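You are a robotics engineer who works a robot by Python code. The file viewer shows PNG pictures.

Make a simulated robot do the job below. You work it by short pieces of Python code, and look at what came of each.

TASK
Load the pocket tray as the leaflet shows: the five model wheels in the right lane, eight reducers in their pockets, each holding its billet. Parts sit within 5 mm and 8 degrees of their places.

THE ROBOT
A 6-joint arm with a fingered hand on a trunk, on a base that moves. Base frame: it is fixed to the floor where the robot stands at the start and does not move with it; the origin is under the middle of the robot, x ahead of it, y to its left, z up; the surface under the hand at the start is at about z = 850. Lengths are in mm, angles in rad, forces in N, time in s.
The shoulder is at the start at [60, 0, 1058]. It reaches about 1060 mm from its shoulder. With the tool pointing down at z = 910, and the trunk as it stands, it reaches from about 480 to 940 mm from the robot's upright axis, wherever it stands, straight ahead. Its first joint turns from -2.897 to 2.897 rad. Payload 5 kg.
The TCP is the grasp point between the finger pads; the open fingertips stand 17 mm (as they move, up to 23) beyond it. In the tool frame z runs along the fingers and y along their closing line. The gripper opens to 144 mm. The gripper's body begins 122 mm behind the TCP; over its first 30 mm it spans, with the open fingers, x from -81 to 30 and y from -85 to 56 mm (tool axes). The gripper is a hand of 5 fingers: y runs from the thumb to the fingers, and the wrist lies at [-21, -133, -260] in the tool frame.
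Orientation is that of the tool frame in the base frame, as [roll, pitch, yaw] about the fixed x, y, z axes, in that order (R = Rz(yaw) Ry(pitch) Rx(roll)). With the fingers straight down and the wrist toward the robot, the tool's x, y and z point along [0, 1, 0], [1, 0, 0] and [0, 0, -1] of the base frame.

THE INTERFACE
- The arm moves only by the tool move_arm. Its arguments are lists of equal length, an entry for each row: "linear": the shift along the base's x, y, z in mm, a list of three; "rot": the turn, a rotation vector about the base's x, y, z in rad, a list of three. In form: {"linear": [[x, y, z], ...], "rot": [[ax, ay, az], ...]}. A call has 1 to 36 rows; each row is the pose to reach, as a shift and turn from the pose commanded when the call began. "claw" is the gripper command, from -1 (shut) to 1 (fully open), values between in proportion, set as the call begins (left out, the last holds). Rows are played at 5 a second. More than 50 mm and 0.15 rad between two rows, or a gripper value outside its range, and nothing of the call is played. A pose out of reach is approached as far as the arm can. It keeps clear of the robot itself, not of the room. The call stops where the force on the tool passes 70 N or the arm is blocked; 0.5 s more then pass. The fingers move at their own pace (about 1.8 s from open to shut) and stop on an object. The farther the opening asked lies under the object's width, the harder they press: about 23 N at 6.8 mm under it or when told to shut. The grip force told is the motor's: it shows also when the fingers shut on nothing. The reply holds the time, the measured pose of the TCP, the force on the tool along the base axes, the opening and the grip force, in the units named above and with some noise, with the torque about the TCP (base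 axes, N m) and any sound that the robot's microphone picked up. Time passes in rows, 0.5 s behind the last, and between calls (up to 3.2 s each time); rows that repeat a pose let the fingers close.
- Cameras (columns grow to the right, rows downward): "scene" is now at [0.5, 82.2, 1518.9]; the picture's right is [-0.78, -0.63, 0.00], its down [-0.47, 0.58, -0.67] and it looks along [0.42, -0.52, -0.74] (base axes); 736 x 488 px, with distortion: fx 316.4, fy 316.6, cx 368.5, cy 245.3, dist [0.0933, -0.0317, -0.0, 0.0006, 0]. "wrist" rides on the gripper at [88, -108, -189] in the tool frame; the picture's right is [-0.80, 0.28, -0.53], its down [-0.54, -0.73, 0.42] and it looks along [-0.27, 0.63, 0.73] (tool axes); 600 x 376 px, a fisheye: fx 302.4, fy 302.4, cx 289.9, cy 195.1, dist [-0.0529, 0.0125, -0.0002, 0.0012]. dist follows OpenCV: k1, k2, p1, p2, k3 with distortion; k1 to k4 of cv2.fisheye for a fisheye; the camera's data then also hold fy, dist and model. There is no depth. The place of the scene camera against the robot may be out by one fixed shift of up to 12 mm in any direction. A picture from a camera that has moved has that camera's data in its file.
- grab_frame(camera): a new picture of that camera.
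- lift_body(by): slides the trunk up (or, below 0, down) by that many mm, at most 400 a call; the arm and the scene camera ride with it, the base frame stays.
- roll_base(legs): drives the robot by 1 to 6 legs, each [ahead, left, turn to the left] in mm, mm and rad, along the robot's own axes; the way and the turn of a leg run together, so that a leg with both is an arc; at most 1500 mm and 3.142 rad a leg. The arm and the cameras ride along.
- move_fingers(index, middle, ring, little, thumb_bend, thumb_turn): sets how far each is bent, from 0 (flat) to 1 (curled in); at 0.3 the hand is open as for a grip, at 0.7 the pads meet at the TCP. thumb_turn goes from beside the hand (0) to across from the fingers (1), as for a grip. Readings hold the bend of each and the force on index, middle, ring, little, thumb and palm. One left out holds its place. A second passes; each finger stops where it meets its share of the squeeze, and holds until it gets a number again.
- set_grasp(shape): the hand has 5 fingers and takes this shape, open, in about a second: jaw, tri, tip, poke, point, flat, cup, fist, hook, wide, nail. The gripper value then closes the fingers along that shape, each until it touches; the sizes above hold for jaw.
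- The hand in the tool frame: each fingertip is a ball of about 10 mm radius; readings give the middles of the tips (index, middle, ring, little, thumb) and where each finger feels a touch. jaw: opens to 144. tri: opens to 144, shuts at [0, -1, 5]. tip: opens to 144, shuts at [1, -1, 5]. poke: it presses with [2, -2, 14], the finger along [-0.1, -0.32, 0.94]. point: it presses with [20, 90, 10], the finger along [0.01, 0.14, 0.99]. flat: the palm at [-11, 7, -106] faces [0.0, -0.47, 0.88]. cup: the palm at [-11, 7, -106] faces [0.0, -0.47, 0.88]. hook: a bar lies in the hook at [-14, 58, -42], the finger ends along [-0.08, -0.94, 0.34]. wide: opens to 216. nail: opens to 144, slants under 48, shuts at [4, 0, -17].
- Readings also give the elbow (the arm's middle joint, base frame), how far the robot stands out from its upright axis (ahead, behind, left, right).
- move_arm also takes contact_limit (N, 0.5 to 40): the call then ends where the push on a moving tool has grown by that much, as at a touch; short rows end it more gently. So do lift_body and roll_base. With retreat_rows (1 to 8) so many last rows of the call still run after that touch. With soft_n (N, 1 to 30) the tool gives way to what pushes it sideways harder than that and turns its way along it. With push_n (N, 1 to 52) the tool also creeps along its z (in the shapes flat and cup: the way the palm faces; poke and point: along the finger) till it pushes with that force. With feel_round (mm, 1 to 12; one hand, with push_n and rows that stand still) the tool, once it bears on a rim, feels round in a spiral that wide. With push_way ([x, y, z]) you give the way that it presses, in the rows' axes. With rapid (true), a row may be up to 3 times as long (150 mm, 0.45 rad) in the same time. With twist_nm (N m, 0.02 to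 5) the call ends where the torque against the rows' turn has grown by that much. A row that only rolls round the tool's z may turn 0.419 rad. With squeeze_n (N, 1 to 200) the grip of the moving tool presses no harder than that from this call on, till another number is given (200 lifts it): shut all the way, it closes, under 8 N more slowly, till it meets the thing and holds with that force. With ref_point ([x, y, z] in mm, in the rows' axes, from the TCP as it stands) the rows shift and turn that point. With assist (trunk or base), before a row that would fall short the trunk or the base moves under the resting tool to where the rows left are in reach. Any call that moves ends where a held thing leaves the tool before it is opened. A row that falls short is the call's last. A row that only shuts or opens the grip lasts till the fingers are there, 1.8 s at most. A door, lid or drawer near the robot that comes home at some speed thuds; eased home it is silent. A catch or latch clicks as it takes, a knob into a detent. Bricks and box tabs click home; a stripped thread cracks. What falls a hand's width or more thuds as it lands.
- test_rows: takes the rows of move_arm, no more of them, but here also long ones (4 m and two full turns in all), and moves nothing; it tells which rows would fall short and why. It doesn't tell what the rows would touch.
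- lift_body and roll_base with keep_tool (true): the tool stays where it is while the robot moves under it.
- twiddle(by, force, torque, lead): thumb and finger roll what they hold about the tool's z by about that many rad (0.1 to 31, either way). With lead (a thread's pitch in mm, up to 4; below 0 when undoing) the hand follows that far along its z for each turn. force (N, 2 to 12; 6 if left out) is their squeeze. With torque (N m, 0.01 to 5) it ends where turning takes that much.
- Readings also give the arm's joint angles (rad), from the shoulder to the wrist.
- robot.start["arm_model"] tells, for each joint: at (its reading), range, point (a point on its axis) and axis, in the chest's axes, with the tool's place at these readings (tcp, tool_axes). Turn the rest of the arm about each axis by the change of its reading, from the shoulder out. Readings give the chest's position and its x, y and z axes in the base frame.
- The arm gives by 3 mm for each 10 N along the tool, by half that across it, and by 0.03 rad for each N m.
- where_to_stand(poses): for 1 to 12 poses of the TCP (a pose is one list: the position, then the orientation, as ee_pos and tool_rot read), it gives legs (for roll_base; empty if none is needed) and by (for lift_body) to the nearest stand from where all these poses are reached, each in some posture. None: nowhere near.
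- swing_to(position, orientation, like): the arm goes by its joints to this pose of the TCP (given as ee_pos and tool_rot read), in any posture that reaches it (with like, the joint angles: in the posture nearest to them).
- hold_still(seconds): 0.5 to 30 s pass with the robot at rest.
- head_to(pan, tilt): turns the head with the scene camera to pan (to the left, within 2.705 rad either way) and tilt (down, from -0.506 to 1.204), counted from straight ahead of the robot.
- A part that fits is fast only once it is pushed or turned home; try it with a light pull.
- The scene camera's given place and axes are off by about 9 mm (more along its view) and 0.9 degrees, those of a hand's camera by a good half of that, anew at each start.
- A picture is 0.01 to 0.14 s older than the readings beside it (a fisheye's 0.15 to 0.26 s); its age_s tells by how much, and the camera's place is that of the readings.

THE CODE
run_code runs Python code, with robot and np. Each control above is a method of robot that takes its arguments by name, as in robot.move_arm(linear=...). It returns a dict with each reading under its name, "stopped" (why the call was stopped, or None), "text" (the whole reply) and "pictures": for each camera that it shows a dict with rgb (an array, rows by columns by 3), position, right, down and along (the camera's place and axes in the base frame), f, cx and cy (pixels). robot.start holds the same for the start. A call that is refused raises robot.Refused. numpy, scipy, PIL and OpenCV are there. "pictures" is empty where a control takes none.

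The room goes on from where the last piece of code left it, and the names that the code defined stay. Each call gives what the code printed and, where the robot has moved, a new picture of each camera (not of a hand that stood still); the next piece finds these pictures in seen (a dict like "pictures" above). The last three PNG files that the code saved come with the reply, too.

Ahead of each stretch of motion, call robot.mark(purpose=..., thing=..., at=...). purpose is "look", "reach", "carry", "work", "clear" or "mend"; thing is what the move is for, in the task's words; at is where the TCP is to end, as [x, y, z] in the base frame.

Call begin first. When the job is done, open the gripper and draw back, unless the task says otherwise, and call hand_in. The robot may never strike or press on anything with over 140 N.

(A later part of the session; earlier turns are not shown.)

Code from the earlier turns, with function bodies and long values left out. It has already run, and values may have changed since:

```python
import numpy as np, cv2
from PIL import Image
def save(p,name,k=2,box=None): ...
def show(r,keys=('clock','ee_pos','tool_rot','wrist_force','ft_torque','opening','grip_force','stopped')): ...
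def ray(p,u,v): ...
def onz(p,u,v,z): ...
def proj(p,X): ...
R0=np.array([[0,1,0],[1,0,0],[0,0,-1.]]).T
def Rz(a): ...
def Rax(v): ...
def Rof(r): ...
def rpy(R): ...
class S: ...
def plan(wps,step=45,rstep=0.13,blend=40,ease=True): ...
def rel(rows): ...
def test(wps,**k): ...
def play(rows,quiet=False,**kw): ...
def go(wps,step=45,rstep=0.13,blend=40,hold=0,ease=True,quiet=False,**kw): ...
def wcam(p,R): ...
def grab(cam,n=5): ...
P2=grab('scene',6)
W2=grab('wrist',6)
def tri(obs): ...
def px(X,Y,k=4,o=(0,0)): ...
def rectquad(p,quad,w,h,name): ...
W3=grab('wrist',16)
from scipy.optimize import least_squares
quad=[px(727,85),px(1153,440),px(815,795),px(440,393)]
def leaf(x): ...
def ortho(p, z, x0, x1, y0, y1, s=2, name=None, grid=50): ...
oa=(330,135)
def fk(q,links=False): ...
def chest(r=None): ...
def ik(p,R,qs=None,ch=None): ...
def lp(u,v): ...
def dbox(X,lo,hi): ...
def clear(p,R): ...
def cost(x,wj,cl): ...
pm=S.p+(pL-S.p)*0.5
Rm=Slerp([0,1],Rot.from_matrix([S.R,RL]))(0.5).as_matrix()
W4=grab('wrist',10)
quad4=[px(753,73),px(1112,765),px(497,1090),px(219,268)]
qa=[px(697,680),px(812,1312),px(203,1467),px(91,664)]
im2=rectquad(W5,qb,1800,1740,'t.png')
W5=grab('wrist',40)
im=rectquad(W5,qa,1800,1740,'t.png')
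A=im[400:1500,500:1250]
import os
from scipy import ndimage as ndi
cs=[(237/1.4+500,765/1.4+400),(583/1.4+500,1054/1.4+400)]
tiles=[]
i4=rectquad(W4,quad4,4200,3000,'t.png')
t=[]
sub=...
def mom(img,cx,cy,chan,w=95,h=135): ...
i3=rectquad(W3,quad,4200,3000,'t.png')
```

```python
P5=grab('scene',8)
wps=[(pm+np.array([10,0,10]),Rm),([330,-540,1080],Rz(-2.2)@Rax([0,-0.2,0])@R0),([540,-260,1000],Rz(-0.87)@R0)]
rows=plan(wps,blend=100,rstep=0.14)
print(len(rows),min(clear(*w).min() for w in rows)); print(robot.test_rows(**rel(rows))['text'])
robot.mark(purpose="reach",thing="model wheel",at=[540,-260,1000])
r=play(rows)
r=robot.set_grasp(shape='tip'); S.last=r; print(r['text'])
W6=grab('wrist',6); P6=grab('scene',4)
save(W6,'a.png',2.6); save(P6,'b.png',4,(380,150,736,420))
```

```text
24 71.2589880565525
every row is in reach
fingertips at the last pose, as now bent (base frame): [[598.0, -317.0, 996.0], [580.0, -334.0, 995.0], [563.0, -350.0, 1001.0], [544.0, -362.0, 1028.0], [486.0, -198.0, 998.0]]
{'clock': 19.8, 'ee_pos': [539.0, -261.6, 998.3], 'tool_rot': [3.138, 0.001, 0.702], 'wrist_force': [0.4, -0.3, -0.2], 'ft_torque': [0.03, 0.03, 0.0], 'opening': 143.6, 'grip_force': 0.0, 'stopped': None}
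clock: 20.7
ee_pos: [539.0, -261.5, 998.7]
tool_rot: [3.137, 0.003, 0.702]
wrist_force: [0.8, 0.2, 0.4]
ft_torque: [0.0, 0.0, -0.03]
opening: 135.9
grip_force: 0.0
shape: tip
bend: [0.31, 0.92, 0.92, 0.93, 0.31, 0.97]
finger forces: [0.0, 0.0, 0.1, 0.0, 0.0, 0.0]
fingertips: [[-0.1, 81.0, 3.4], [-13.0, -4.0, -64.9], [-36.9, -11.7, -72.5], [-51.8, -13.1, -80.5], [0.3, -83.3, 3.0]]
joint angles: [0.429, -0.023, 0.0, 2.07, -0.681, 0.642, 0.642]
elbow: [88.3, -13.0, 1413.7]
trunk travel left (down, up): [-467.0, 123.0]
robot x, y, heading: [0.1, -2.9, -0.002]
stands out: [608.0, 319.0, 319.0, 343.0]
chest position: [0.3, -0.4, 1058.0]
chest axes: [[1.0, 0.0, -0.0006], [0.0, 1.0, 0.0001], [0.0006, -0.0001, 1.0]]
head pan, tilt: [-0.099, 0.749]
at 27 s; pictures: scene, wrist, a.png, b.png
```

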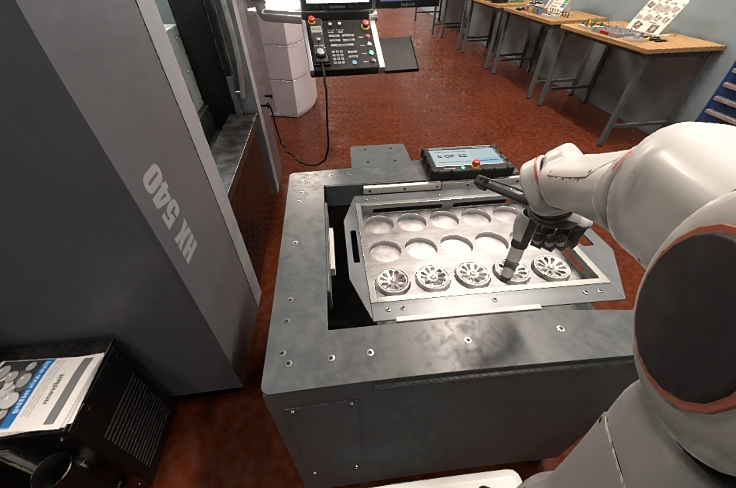

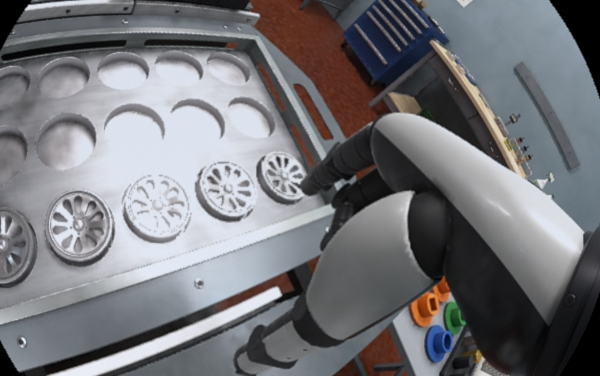

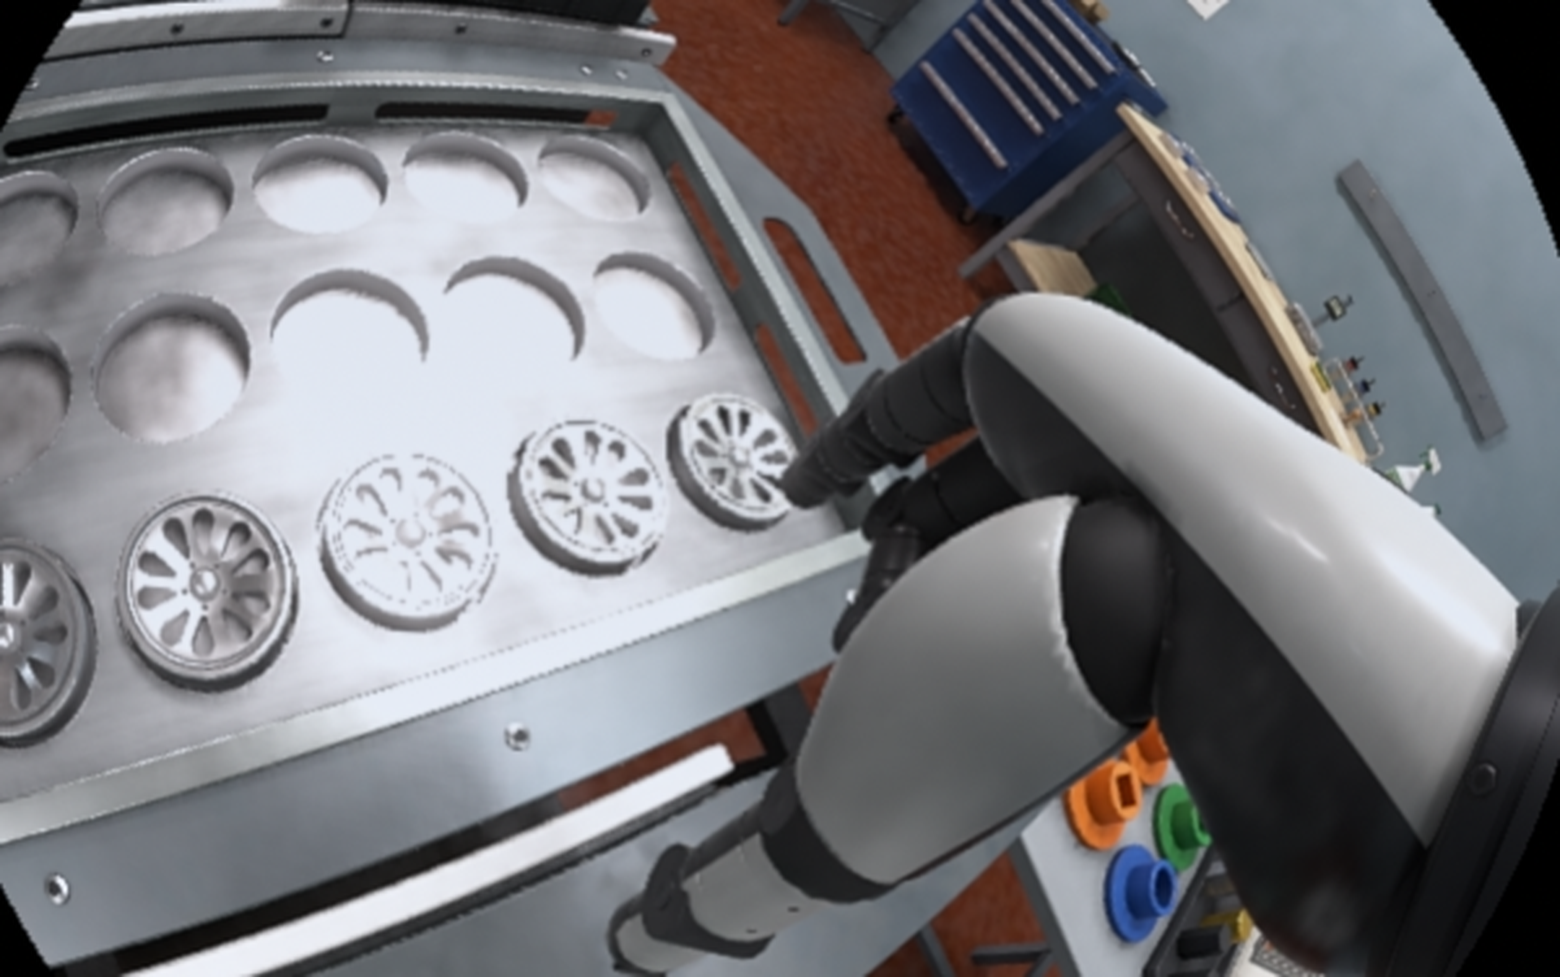

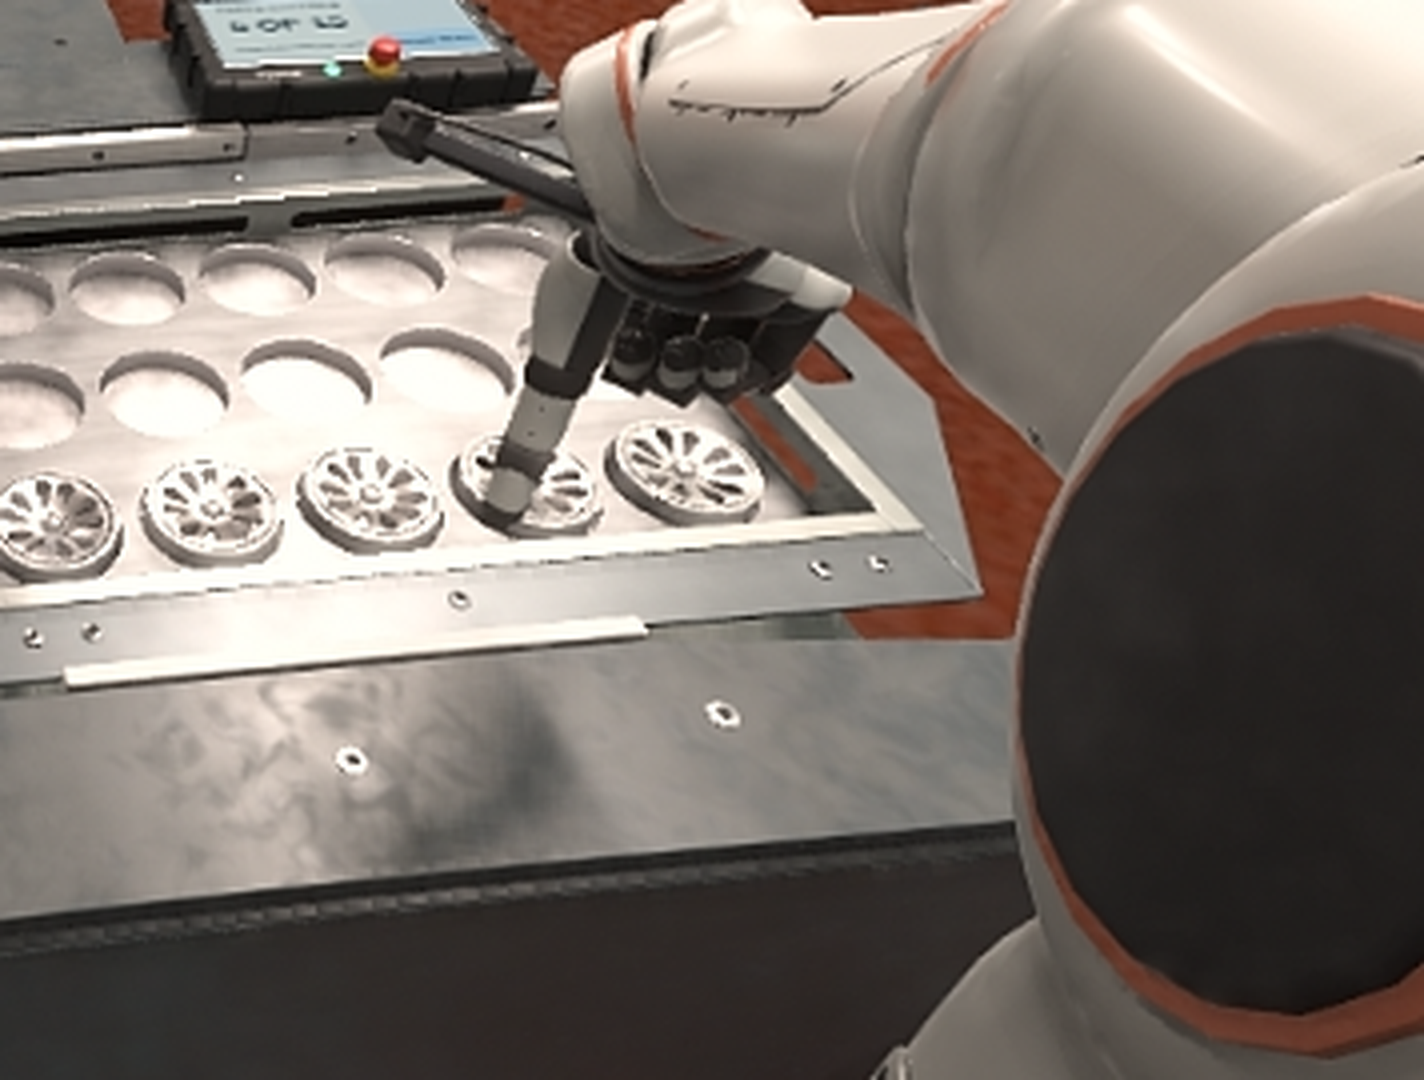

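```python
W0=dict(robot.start['pictures']['wrist']); W0['ee']=np.array(robot.start['ee_pos']); W0['R']=Rof(robot.start)
P0=dict(robot.start['pictures']['scene'])
V={'W0':W0,'W2':W2,'W3':W3,'W4':W4,'W5':W5,'W6':W6,'P2':P5,'P0':P0}
for k in ['W0','W2','W3','W4','W5','W6']:
    p=V[k]; print(k,(p['R'].T@(p['position']-p['ee'])).round(1),(p['R'].T@p['along']).round(4),(p['R'].T@p['right']).round(4))
k6=2.6
OB={
'h1':{'P2':px(1106,659,5,oa),'W2':px(818,733),'W6':px(737,459,k6),'W0':px(855,660,2)},
'h2':{'P2':px(909,677,5,oa),'W2':px(624,770),'W6':px(593,490,k6),'W0':px(806,638,2)},
'h3':{'P2':px(712,692,5,oa),'W2':px(418,815),'W6':px(409,532,k6)},
'h4':{'P2':px(516,712,5,oa),'W2':px(205,861),'W6':px(203,582,k6)},
'h5':{'P2':px(319,722,5,oa),'W2':px(12,908),'W6':px(6,637,k6),'W0':px(563,494,2),'P0':px(366,600,2)},
'n1':{'P2':px(1348,779,5,oa),'W2':px(987,889),'W0':px(879,747,2)},
'n2':{'P2':px(1275,786,5,oa),'W2':px(925,906),'W0':px(865,746,2)},
'n3':{'P2':px(824,824,5,oa),'W2':px(487,1028),'W6':px(517,736,k6),'W0':px(744,702,2)},
'n4':{'P2':px(364,865,5,oa),'W2':px(37,1147),'W6':px(57,887,k6),'W0':px(539,612,2),'P0':px(413,637,2)},
'n5':{'P2':px(291,872,5,oa),'W0':px(498,591,2),'P0':px(381,662,2)},
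'f1':{'P2':px(905,269,5,oa),'W2':px(739,238),'W6':px(622,74,k6)},
'f2':{'P2':px(855,272,5,oa),'W2':px(693,238),'W6':px(587,70,k6)},
'f3':{'P2':px(548,297,5,oa),'W2':px(363,251),'W6':px(325,56,k6)},
'f4':{'P2':px(230,318,5,oa),'W2':px(32,299),'W0':px(667,239,2)},
'f5':{'P2':px(182,321,5,oa),'W0':px(645,221,2)},
'c1':{'P2':(560.5,328),'W2':(193,300)},
'c2':{'P2':(468,339.5),'W2':(83,342),'P0':px(563,607,2)},
'c3':{'P2':(370,352),'W0':px(368,711,2),'P0':px(382,773,2)},
'c4':{'P2':(331,357.5),'W0':px(246,649,2),'P0':px(289,858,2)},
'c5':{'P2':(288,362.5),'W0':px(127,568,2),'P0':px(172,963,2)},
'c6':{'P2':(282,352.5),'W0':px(127,521,2),'P0':px(133,962,2)},
'c7':{'P2':(287,320),'W0':px(196,424,2),'P0':px(98,883,2)},
'c8':{'P2':(290,299),'W0':px(250,360,2),'P0':px(75,830,2)},
'c9':{'P2':(295,242),'W0':px(397,192,2)},
'r1':{'P2':px(937,230,5,oa),'W2':px(781,198),'W6':px(647,51,k6)},
'r2':{'P2':px(688,250,5,oa),'W2':px(532,197),'W6':px(460,30,k6)},
'r3':{'P2':px(536,258,5,oa),'W2':px(367,204),'W6':px(328,22,k6)},
'r4':{'P2':px(373,270,5,oa),'W2':px(194,225),'W6':px(177,29,k6)},
}
def tiles(items,name,h=10,k=8,cols=10):
    T=[]
    for lab,p,uv in items:
        g=(np.arange(2*h*k)+0.5)/k-h; mx,my=np.meshgrid(uv[0]+g,uv[1]+g)
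        t=cv2.remap(p['rgb'],mx.astype(np.float32),my.astype(np.float32),cv2.INTER_CUBIC)
        cv2.drawMarker(t,(h*k,h*k),(255,0,0),0,7,1); cv2.putText(t,lab,(2,12),0,0.45,(255,0,255),1); cv2.rectangle(t,(0,0),(2*h*k-1,2*h*k-1),(0,0,0)); T.append(t)
    while len(T)%cols: T.append(np.zeros_like(T[0]))
    Image.fromarray(np.vstack([np.hstack(T[i:i+cols]) for i in range(0,len(T),cols)])).save(name)
tiles([(f+' '+v,V[v],uv) for f,o in OB.items() for v,uv in o.items()],'a.png',h=8,k=9,cols=11)
```

```text
W0 [  87.3 -108.6 -187.1] [-0.267   0.627   0.7319] [-0.797   0.2834 -0.5335]
W2 [  88.3 -106.7 -186.6] [-0.267   0.6269  0.7318] [-0.7971  0.2831 -0.5334]
W3 [  89.2 -109.4 -188.3] [-0.2677  0.6254  0.7329] [-0.7967  0.2842 -0.5334]
W4 [  88.6 -107.3 -188.4] [-0.2679  0.6263  0.732 ] [-0.7959  0.2841 -0.5345]
W5 [  88.5 -107.3 -189. ] [-0.2694  0.6264  0.7315] [-0.7959  0.283  -0.5354]
W6 [  87.7 -106.7 -188. ] [-0.2667  0.6251  0.7336] [-0.7962  0.2861 -0.5332]
at 27 s; pictures: a.png
```

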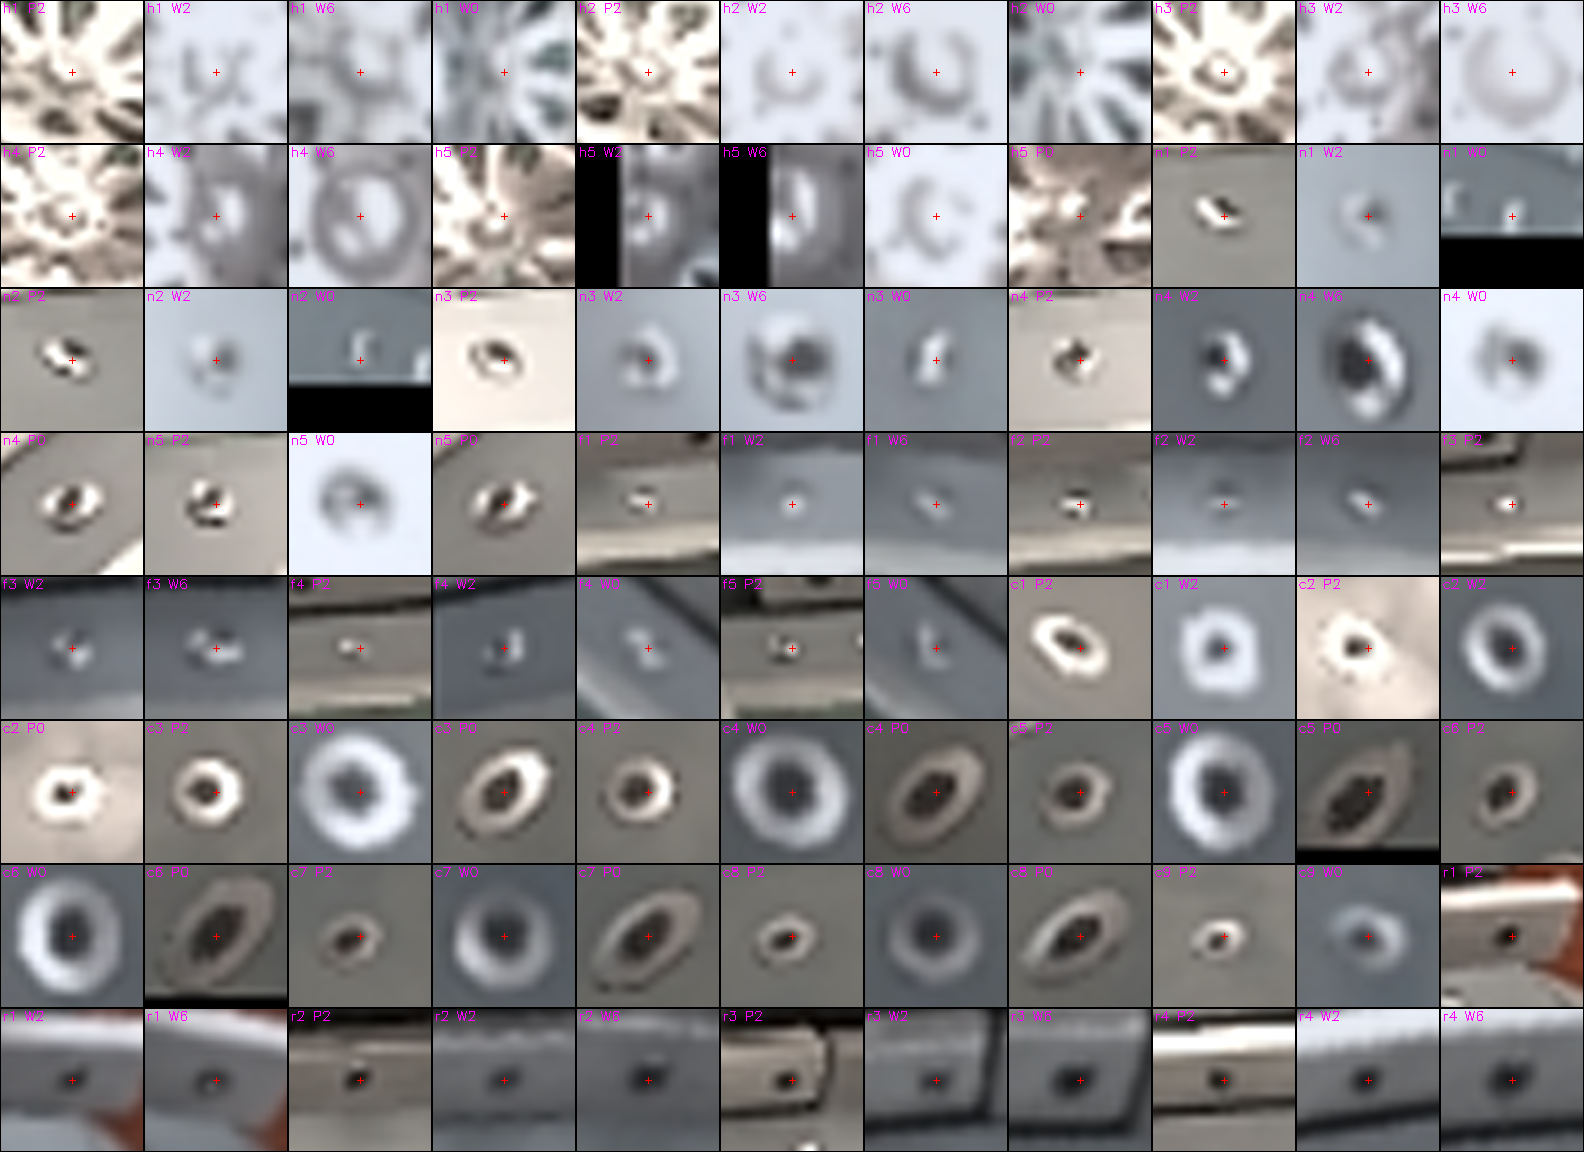

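```python
V['P2']=P2
o2=(310,270)
OB.update({
'LTL':{'W3':quad[0],'W4':quad4[0],'W5':px(1028,50)},
'LTR':{'W3':quad[1],'W4':quad4[1]},
'LBL':{'W3':quad[3],'W4':quad4[3],'W2':px(918,437,7,o2)},
'Lx1':{'W3':px(683,357),'W4':px(535,366),'W5':px(668,194)},
'Lx2':{'W3':px(809,481),'W4':px(637,622),'W5':px(697,680),'W2':px(1040,657,7,o2)},
'Lb2':{'W3':px(673,638),'W4':px(366,756),'W5':px(91,664)},
'Lo':{'W3':px(1077,467),'W4':px(1005,762),'W5':px(1170,1132)},
'Lg':{'W3':px(988,387),'W4':px(924,607),'W5':px(1110,856)},
'Tb':{'W3':px(1068,805),'W4':px(785,1186)},
'Tf':{'W3':px(457,1440),'P2':(682,375),'W6':px(1017,836,k6)},
'b1':{'W3':px(612,662),'W4':px(286,769),'W2':px(688,600,7,o2)},
'b2':{'W3':px(496,548),'W4':px(191,497),'W2':px(786,463,7,o2)},
'b3':{'W3':px(411,490),'W4':px(126,343),'W2':px(826,357,7,o2)},
'bl':{'W3':px(556,965),'W2':px(385,473,7,o2),'W6':px(1163,886,k6)},
'or':{'W3':px(377,1110),'W6':px(1125,790,k6)},
})
def corr(p,d,e=None):
    q=dict(p); M=np.array([p['right'],p['down'],p['along']]).T
    U,_,Vt=np.linalg.svd(M); M=U@Vt
    pos=np.array(p['position'])+M@d[:3]; M=M@Rax(d[3:6])
    if e is not None: pos=pos+e[:3]; M=Rax(e[3:6])@M
    q['position']=pos; q['right'],q['down'],q['along']=M.T; return q
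PL=[['c%d'%i for i in range(1,10)],['n%d'%i for i in range(1,6)]+['f%d'%i for i in range(1,6)],['h%d'%i for i in range(1,6)],['r1','r2','r3','r4'],['Tb','Tf'],['b1','b2','b3'],['bl','or'],['LTL','LTR'],['Lx1','Lx2']]
def BA(verbose=True):
    global DW,DS,PT,VE
    fs=list(OB); vs=list(V)
    X0=np.array([tri([(V[v],uv) for v,uv in OB[f].items()])[0] for f in fs])
    def un(x): return x[:6],x[6:12],x[12:12+6*len(vs)].reshape(-1,6),x[12+6*len(vs):].reshape(-1,3)
    idx={v:[i for i,f in enumerate(fs) if v in OB[f]] for v in vs}; uvs={v:np.array([OB[fs[i]][v] for i in idx[v]]) for v in vs}
    def res(x,det=False):
        dw,ds,E,X=un(x); out=[]; D={}
        for j,v in enumerate(vs):
            if not idx[v]: continue
            cam=corr(V[v],dw if v[0]=='W' else ds,E[j]); e=proj(cam,X[idx[v]])-uvs[v]; D[v]=e; out.append(e.ravel()/0.4)
        if det: return D
        out+= [dw/np.r_[[4]*3,[.008]*3],ds/np.r_[[10]*3,[.014]*3],(E/np.r_[[.4]*3,[.0008]*3]).ravel()]
        for pl in PL:
            z=X[[fs.index(f) for f in pl],2]; out.append((z-z.mean())/0.3)
        return np.concatenate(out)
    x0=np.r_[np.zeros(12+6*len(vs)),X0.ravel()]
    f=least_squares(res,x0,loss='soft_l1',f_scale=1.5,x_scale='jac')
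    DW,DS,E,X=un(f.x); PT=dict(zip(fs,X)); VE=dict(zip(vs,E))
    sd=np.sqrt(np.diag(np.linalg.inv(f.jac.T@f.jac)))
    if verbose:
        print('DW',DW.round(4),'sd',sd[:6].round(4)); print('DS',DS.round(4),'sd',sd[6:12].round(4))
        D=res(f.x,True)
        for v,e in D.items(): print(v,'rms',np.sqrt((e**2).mean()).round(2),[(fs[i],ee.round(1).tolist()) for i,ee in zip(idx[v],e) if np.abs(ee).max()>0.9])
        sx=sd[12+6*len(vs):].reshape(-1,3)
        for k,x_,s_ in zip(fs,X,sx): print(k,x_.round(1),s_.round(1))
np.set_printoptions(suppress=True,linewidth=160)
BA()
```

```text
DW [ 2.7389 -2.1576  0.5735 -0.0029  0.0005 -0.0067] sd [1.226  1.4356 1.0765 0.0014 0.0017 0.0013]
DS [-4.2346  4.5948 19.2322  0.0146  0.0121  0.0106] sd [1.5837 2.3252 1.5407 0.0021 0.0017 0.0015]
W0 rms 0.51 [('h2', [-0.6, -2.5])]
W2 rms 4.01 [('Lx2', [-14.5, 24.3])]
W3 rms 0.48 [('Lb2', [0.1, -1.1]), ('Tf', [1.7, -0.6])]
W4 rms 0.28 [('Lx1', [0.3, 1.0])]
W5 rms 0.19 []
W6 rms 2.19 [('h1', [1.0, -0.2]), ('Tf', [-4.4, -11.9]), ('bl', [0.2, 0.9])]
P2 rms 0.29 [('h5', [-0.8, 1.1])]
P0 rms 0.47 [('h5', [-1.8, -0.4])]
h1 [ 684.7 -492.6  785.6] [1.5 1.8 2.1]
h2 [ 684.9 -370.   785.7] [1.4 1.5 2.1]
h3 [ 685.1 -246.2  785.6] [1.4 1.2 2.1]
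h4 [ 685.3 -121.7  785.6] [1.4 1.1 2.1]
h5 [684.2   2.1 785.6] [1.4 1.1 2.1]
n1 [ 559.8 -543.2  817. ] [1.4 1.7 1.9]
n2 [ 558.7 -502.3  817.1] [1.4 1.6 1.9]
n3 [ 558.3 -252.3  817. ] [1.  1.  1.9]
n4 [557.4  -1.  817.1] [1.  1.  1.9]
n5 [557.5  38.7 817.1] [1.2 1.  1.9]
f1 [1084.  -539.8  817.1] [2.8 2.4 1.9]
f2 [1084.1 -501.   817. ] [2.8 2.3 1.9]
f3 [1084.8 -250.7  817.1] [2.6 1.7 1.9]
f4 [1085.7    1.1  817. ] [2.5 1.6 1.9]
f5 [1085.3   40.3  817. ] [3.  1.8 1.9]
c1 [ 438.  -350.1  851.1] [1.1 1.3 2. ]
c2 [ 428.4 -125.5  851.1] [0.9 1.  2. ]
c3 [422.7 103.1 851.1] [0.9 1.  2. ]
c4 [420.1 190.3 851.1] [0.9 1.  2. ]
c5 [419.6 282.  851.1] [1.  1.2 2. ]
c6 [444.9 299.2 851.1] [1.  1.3 2. ]
c7 [529.7 295.3 851.1] [1.2 1.3 2. ]
c8 [593.6 291.7 851.1] [1.3 1.3 2. ]
c9 [819.4 292.3 851.1] [2.2 1.6 2. ]
r1 [1125.5 -582.7  824.3] [3.9 3.  2.8]
r2 [1124.3 -378.1  824.2] [3.9 2.2 2.8]
r3 [1128.6 -253.8  824.3] [3.9 1.8 2.8]
r4 [1127.7 -120.5  824.3] [3.8 1.6 2.8]
LTL [ -230.9 -1157.2  1025.9] [2.  2.7 1.2]
LTR [-231.9 -737.7 1025.9] [3.6 1.4 1.3]
LBL [  -80.3 -1156.4   765.1] [5.6 6.8 4.9]
Lx1 [ -151.8 -1016.1   885.8] [2.7 2.9 1.1]
Lx2 [-150.4 -880.6  886.3] [2.2 1.6 1. ]
Lb2 [ -93.1 -884.   766.4] [6.3 3.4 4.4]
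Lo [-207.2 -759.6  989. ] [1.7 1.2 1.1]
Lg [-207.3 -835.7  988.6] [1.7 1.3 1.1]
Tb [-271.  -624.5  760.6] [4.7 1.4 2.9]
Tf [ 345.4 -620.9  760.6] [1.7 2.3 2.9]
b1 [  16.1 -855.   819. ] [2.5 1.8 2.5]
b2 [  25.9 -958.1  819. ] [2.5 2.6 2.5]
b3 [   47.9 -1021.6   819. ] [2.5 3.1 2.5]
bl [ 165.1 -737.4  805.1] [1.6 1.5 2.1]
or [ 284.  -735.1  805.1] [1.3 1.5 2.1]
at 27 s; pictures: none, as the robot has not moved
```

```python
del OB['Lx2']['W2'],OB['Tf']['W6'],OB['h2']['W0'],OB['h5']['P0']
BA(False); print(DW,DS); print({k:PT[k].round(1).tolist() for k in ['h1','h3','h5','n1','n3','n5','f1','f3','f5','c1','Tb','Tf','b1','bl']})
def cal(p): return corr(p,DW if p['model']=='fisheye' else DS)
CV={k:corr(V[k],DW if k[0]=='W' else DS,VE[k]) for k in V}
ortho(CV['W6'],765,540,1100,-640,100,2,'a.png')
ortho(CV['W2'],765,540,1100,-640,100,2,'b.png')
ortho(CV['P2'],765,540,1100,-640,100,2,'c.png')
```

```text
[ 2.26946373 -2.76638208 -0.39196272 -0.00339278  0.00030263 -0.00803185] [-4.18302979  4.69000298 19.49224751  0.01446298  0.01114256  0.00983027]
{'h1': [684.9, -491.1, 786.6], 'h3': [685.0, -244.9, 786.5], 'h5': [684.1, 3.2, 786.6], 'n1': [560.2, -541.7, 818.1], 'n3': [558.3, -251.2, 818.1], 'n5': [556.9, 39.5, 818.1], 'f1': [1083.2, -537.3, 818.1], 'f3': [1083.6, -248.8, 818.1], 'f5': [1083.7, 41.6, 818.1], 'c1': [438.4, -349.3, 851.5], 'Tb': [-275.0, -624.1, 757.5], 'Tf': [347.9, -622.6, 757.4], 'b1': [17.7, -855.0, 819.7], 'bl': [166.3, -737.4, 805.9]}
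at 27 s; pictures: a.png, b.png, c.png
```

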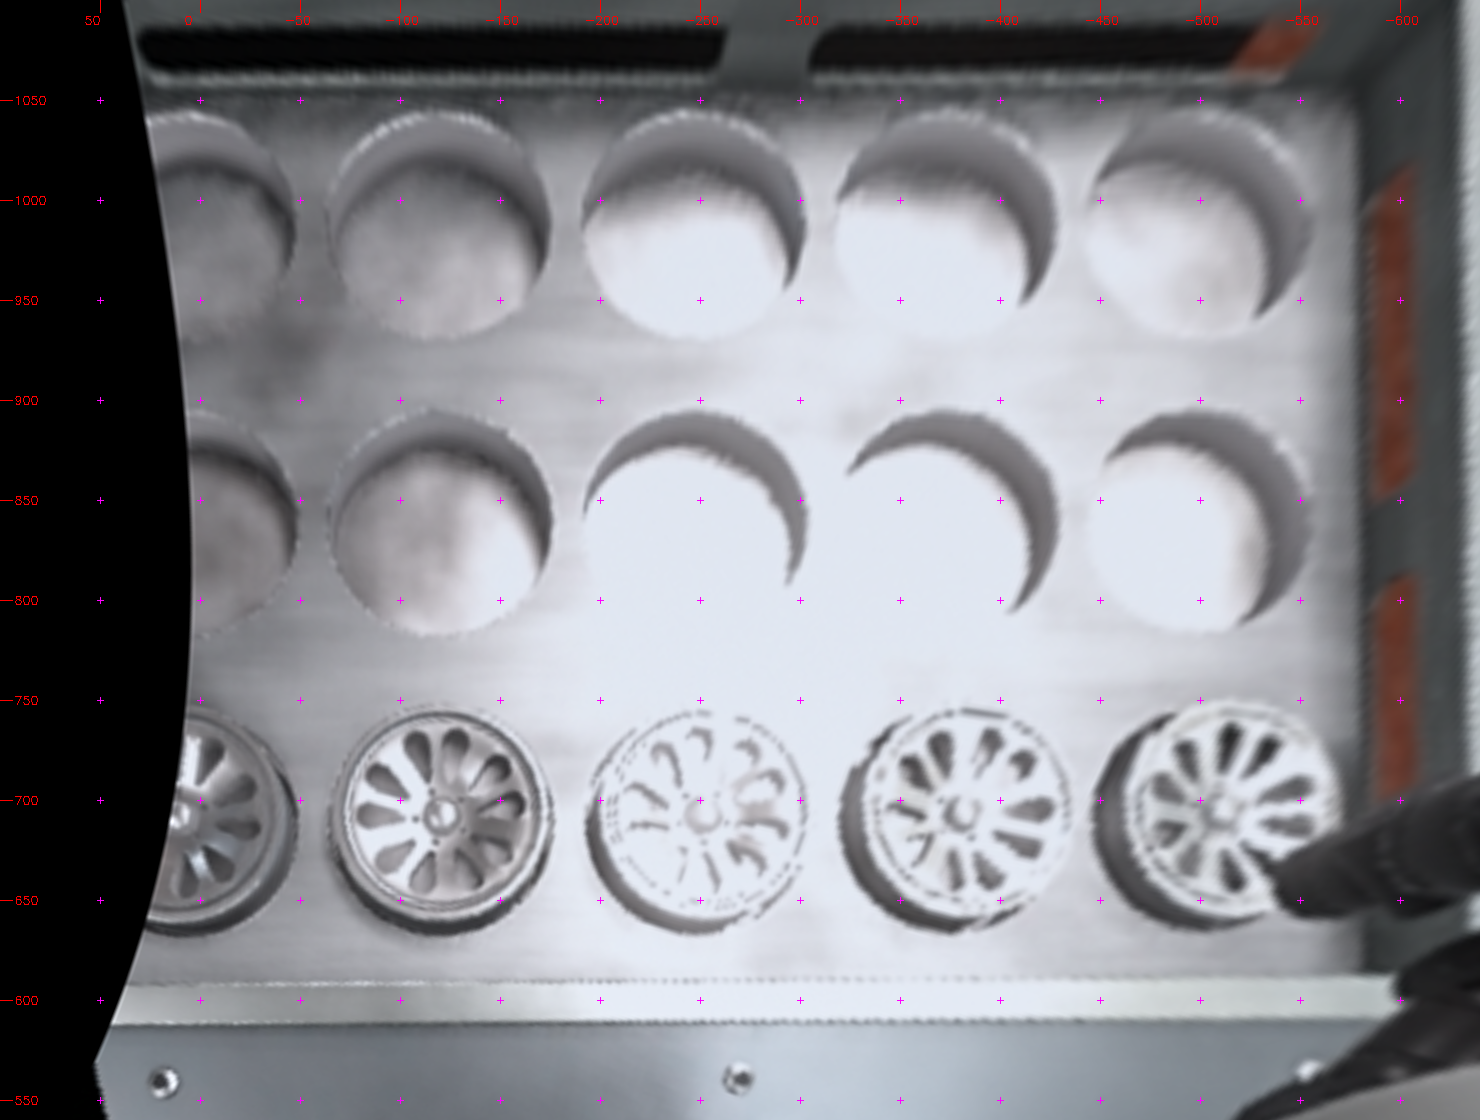

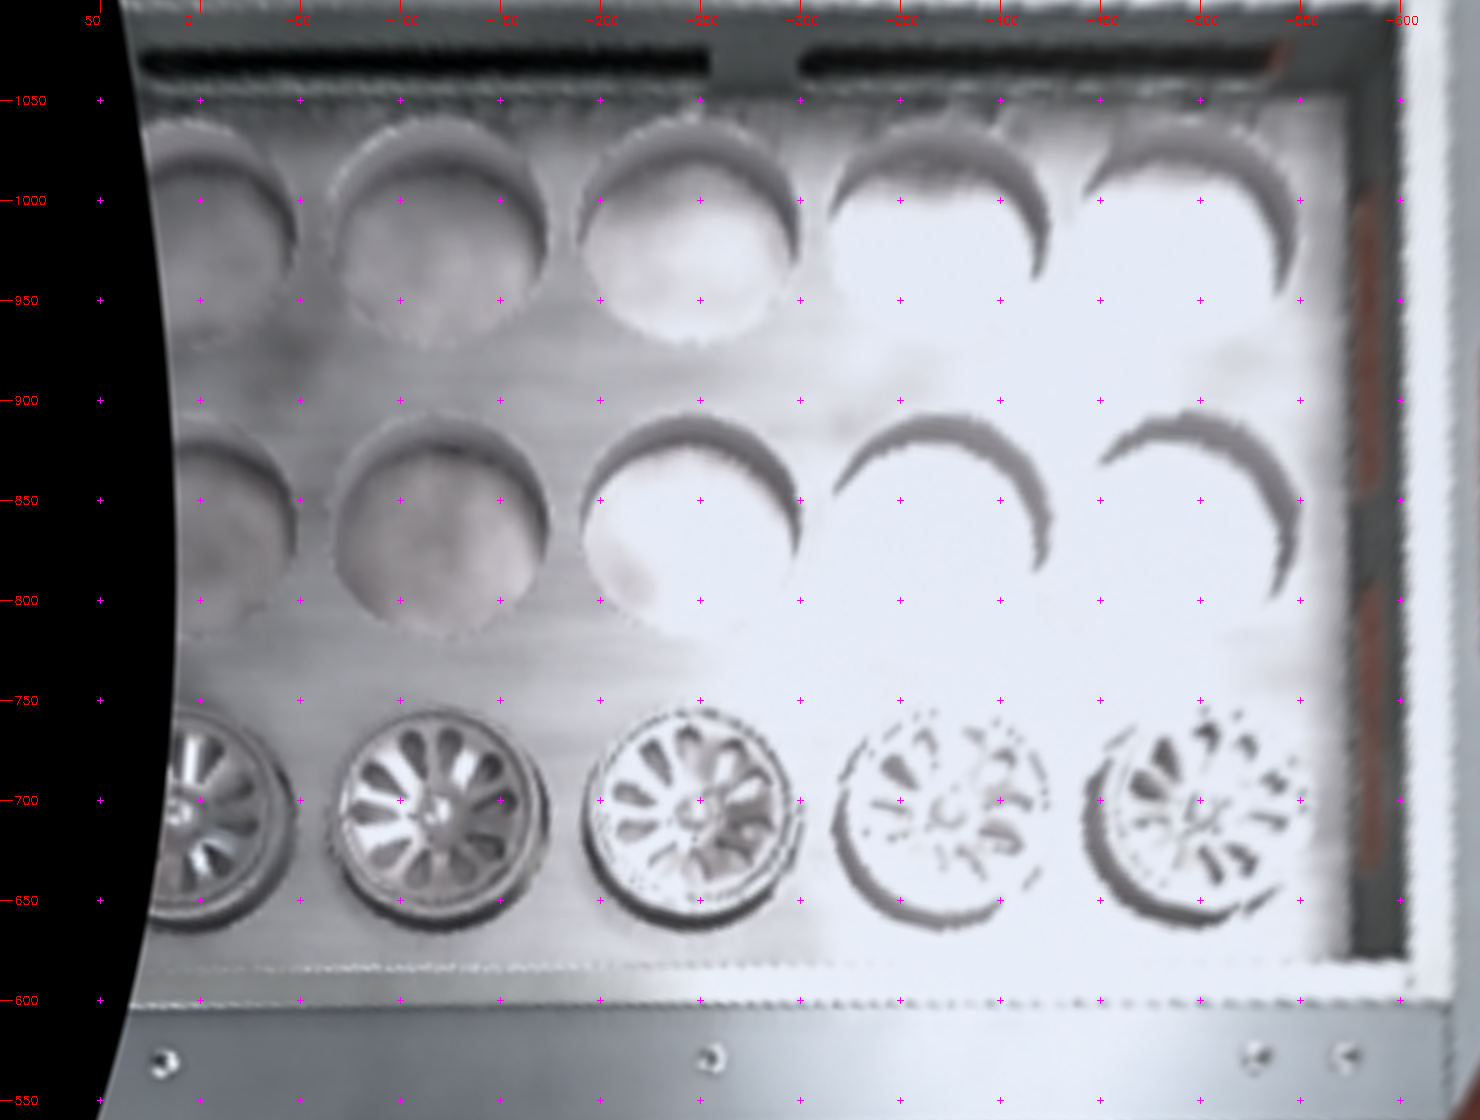

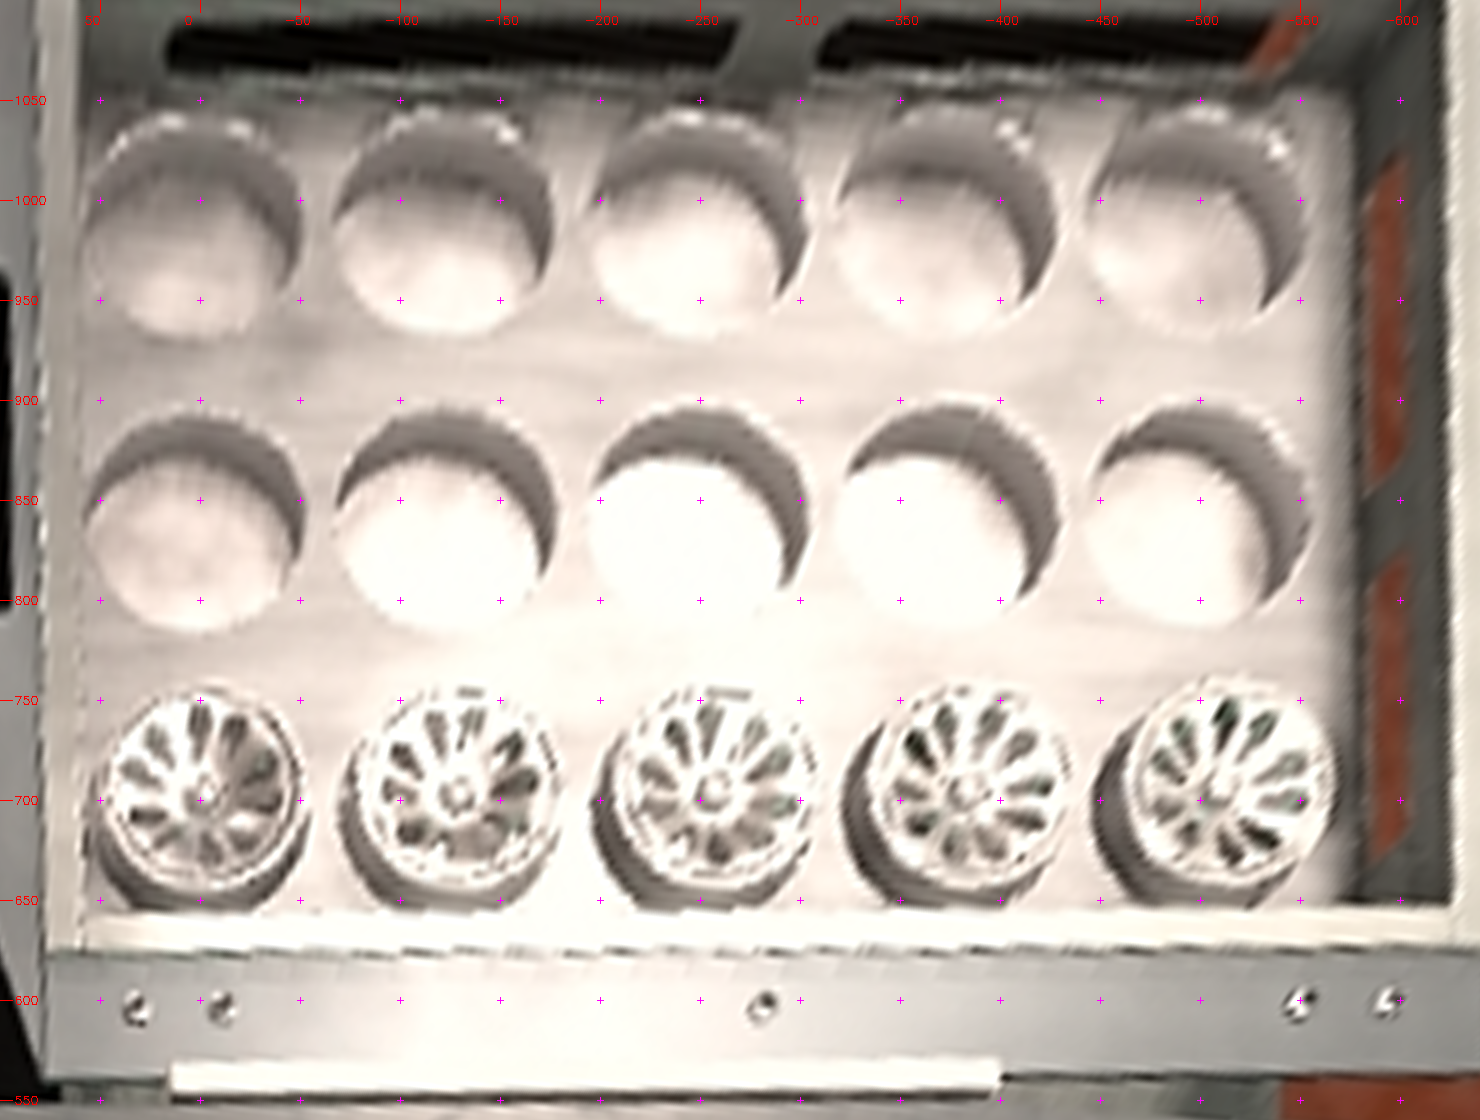

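```python
def onplane(p,uv,n,d):
    r_=ray(p,*uv); o=np.array(p['position']); n=np.array(n,float); return o+r_*(d-n@o)/(n@r_)
Rt=W6['R']; pt=CV['W6']['position']*0+W6['position']-Rt@np.array([88.4,-107.5,-188.3])
for nm,uv,x in [('mid PIP',(895,480),-14),('mid PIP2',(866,530),-14),('mid DIP',(835,640),-14),('idx tip',(783,485),0),('idx DIP',(830,425),4),('idx PIP',(875,375),8),('idx MCP',(985,305),12),('th tip',(612,945),0),('th IP',(675,848),0),('th MP',(775,780),0),('th out',(760,950),0),('th out2',(890,893),0)]:
    X=onplane(CV['W6'],px(*uv,k6),Rt[:,0],Rt[:,0]@pt+x); print(nm,(Rt.T@(X-pt)).round())
print('cart top edge',[onz(CV['P2'],*uv,851).round().tolist() for uv in [(268,394),(380,381),(500,368),(600,359),(690,351),(655,309)]])
print('cart foot',[[onz(CV['P2'],*uv,z).round().tolist() for z in (0,60)] for uv in [(310,488),(430,477),(557,455)]])
print('table leg',[onz(CV['P2'],*uv,0).round().tolist() for uv in [(566,474),(577,482)]])
save(P2,'a.png',4,(250,340,736,488))
# pocket rim edges
def edge_pts(cam,c,z,r0,angs,w=6,pol=1,chan=None,minc=6):
    g=cam['rgb'].astype(np.float32); g=g.mean(2) if chan is None else chan(g)
    rr=np.arange(r0-w,r0+w+.01,0.25); out=[]
    for a in angs:
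        X=np.stack([c[0]+rr*np.cos(a),c[1]+rr*np.sin(a),np.full(len(rr),z)],1); uv=proj(cam,X)
        if uv.min()<3 or uv[:,0].max()>g.shape[1]-4 or uv[:,1].max()>g.shape[0]-4: continue
        v=ndi.map_coordinates(g,[uv[:,1],uv[:,0]],order=3,mode='nearest',prefilter=False); d=pol*np.gradient(v,0.25) if pol else np.abs(np.gradient(v,0.25))
        i=np.argmax(d)
        if 1<i<len(rr)-2 and d[i]>minc: out.append(uv[i])
    return np.array(out).reshape(-1,2)
def rays(p,uv):
    K=np.array([[p['f'],0,p['cx']],[0,p['fy'],p['cy']],[0,0,1]]); pt=np.array(uv,float).reshape(-1,1,2)
    x=(cv2.fisheye.undistortPoints(pt,K,np.array(p['dist'],float)) if p['model']=='fisheye' else cv2.undistortPointsIter(pt,K,np.array(p['dist'],float),None,None,(3,50,1e-9))).reshape(-1,2)
    return x[:,:1]*p['right']+x[:,1:]*p['down']+p['along']
def onzs(p,uv,z):
    d=rays(p,uv); o=np.array(p['position']); return o+d*((z-o[2])/d[:,2:])
```

```text
mid PIP [-14.  77. -29.]
mid PIP2 [-14.  60. -19.]
mid DIP [-14.  16. -19.]
idx tip [-0. 99. 28.]
idx DIP [  4. 108.  -4.]
idx PIP [  8. 108. -36.]
idx MCP [ 12.  85. -97.]
th tip [ -0. -87.  24.]
th IP [ -0. -55.   7.]
th MP [ -0. -39. -35.]
th out [ -0. -83. -51.]
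th out2 [ -0. -71. -86.]
cart top edge [[358.0, 318.0, 851.0], [356.0, 90.0, 851.0], [357.0, -169.0, 851.0], [358.0, -388.0, 851.0], [358.0, -588.0, 851.0], [468.0, -600.0, 851.0]]
cart foot [[[385.0, 334.0, 0.0], [372.0, 326.0, 60.0]], [[366.0, -124.0, 0.0], [354.0, -113.0, 60.0]], [[388.0, -645.0, 0.0], [375.0, -614.0, 60.0]]]
table leg [[327.0, -644.0, -0.0], [300.0, -670.0, 0.0]]
at 27 s; pictures: a.png
```

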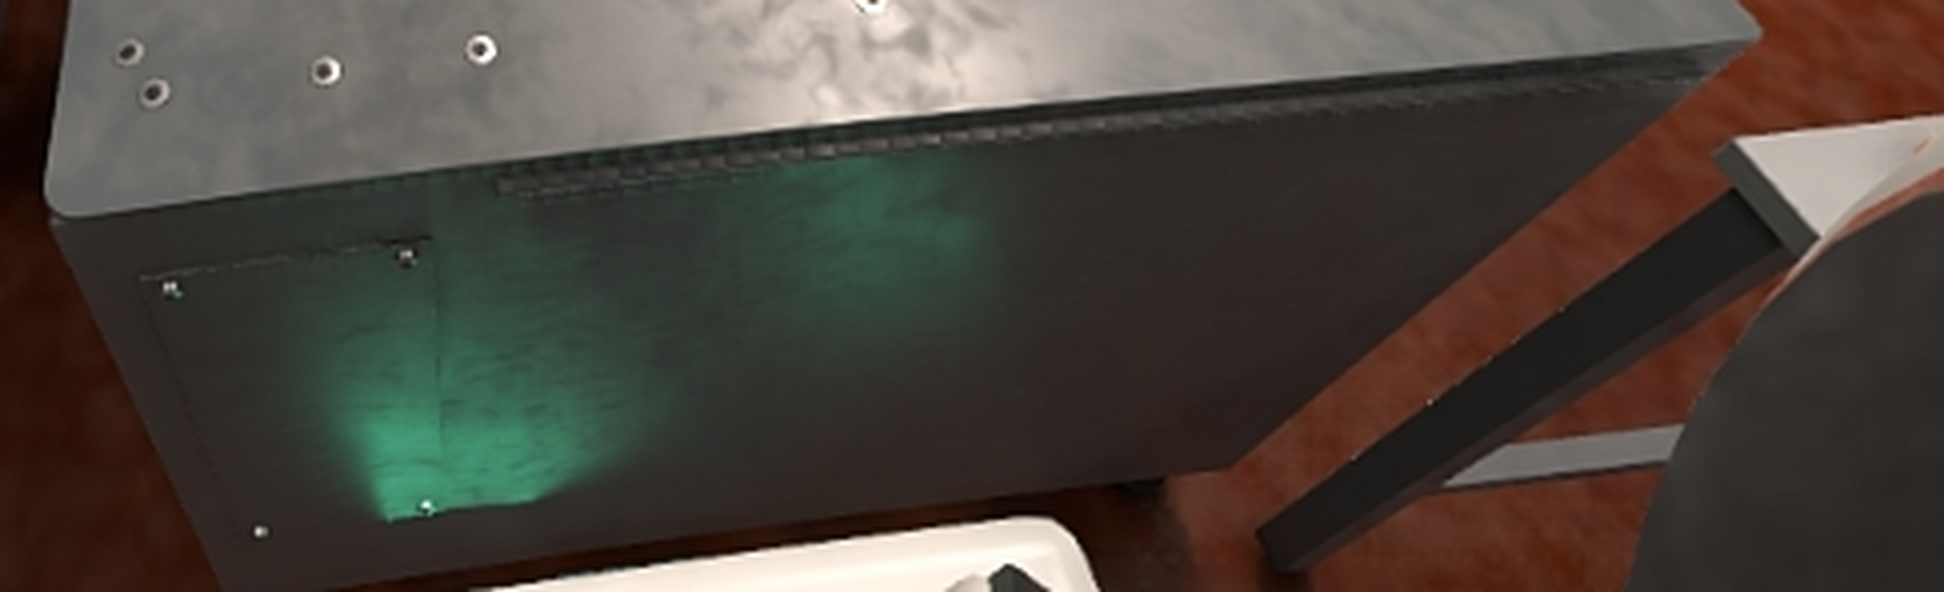

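```python
G=np.array([834.,-245.5,146.,124.3,0.,773.,55.])   # centre x,y, pitch x,y, turn, z, r
def pocket(l,k,g=None):
    g=G if g is None else g   # l: 0 left(near) 1 middle 2 right(far); k: 1..5 from the front (-y)
    a=(l-1)*g[2]; b=(k-3)*g[3]; c,s=np.cos(g[4]),np.sin(g[4])
    return np.array([g[0]+c*a-s*b,g[1]+s*a+c*b,g[5]])
def pocket_edges(cam,lks,w=5,minc=4):
    E=[]
    for l,k in lks:
        c=pocket(l,k); az=np.arctan2(c[1]-cam['position'][1],c[0]-cam['position'][0])
        if l==0: angs=az+np.pi+np.radians(np.arange(-60,61,6))
        else: angs=az+np.radians(np.arange(-80,81,6))
        uv=edge_pts(cam,c,G[5],G[6],angs,w=w,minc=minc)
        if len(uv): E.append((cam,l,k,uv,rays(cam,uv)))
    return E
def fitG(E,free=range(7)):
    free=list(free)
    def res(x):
        g=G.copy(); g[free]=x; out=[]
        for cam,l,k,uv,d in E:
            o=cam['position']; X=o+d*((g[5]-o[2])/d[:,2:]); out.append(np.linalg.norm(X[:,:2]-pocket(l,k,g)[:2],axis=1)-g[6])
        return np.concatenate(out)
    f=least_squares(res,G[free],loss='soft_l1',f_scale=0.5); g=G.copy(); g[free]=f.x
    print(g.round(3),'n',len(f.fun),'mad',np.median(np.abs(f.fun)).round(2)); return g
for it in range(2):
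    E=pocket_edges(CV['W6'],[(l,k) for l in(0,1,2) for k in range(1,6)])+pocket_edges(CV['W2'],[(l,k) for l in(0,1,2) for k in range(1,6)])+pocket_edges(CV['P2'],[(l,k) for l in(1,2) for k in range(1,6)])+pocket_edges(CV['W0'],[(0,5),(0,1),(0,2)])
    G=fitG(E)
def overlay(cam,curves,name,k=3,box=None,pts=None):
    im=Image.fromarray(cam['rgb']); o=np.array(box[:2]) if box else np.zeros(2)
    if box: im=im.crop(box)
    im=np.array(im.resize((int(im.width*k),int(im.height*k)),Image.BICUBIC))
    for X in curves:
        for u in (proj(cam,X)-o+0.5)*k-0.5:
            if np.all(np.abs(u)<1e4): cv2.circle(im,(int(round(u[0])),int(round(u[1]))),1,(255,0,255),-1)
    if pts is not None:
        for u in (pts-o+0.5)*k-0.5: cv2.circle(im,(int(round(u[0])),int(round(u[1]))),1,(255,0,0),-1)
    Image.fromarray(im).save(name)
def circ(c,r,n=36,z=None):
    a=np.arange(n)*2*np.pi/n; return np.stack([c[0]+r*np.cos(a),c[1]+r*np.sin(a),np.full(n,c[2] if z is None else z)],1)
overlay(CV['W6'],[circ(pocket(l,k),G[6]) for l in range(3) for k in range(1,6)]+[circ(pocket(0,k),50.5,z=788) for k in range(1,6)],'a.png',k=5,box=(0,30,320,310))
overlay(CV['W0'],[circ(pocket(l,k),G[6]) for l in range(3) for k in range(1,6)]+[circ(pocket(0,k),50.5,z=788) for k in range(1,6)],'b.png',k=5,box=(230,100,470,376))
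```

```text
[ 830.893 -244.064  145.772  123.655    0.005  774.733   54.024] n 675 mad 0.51
[ 830.118 -243.858  144.628  123.47     0.006  774.853   54.229] n 756 mad 0.69
at 27 s; pictures: a.png, b.png
```

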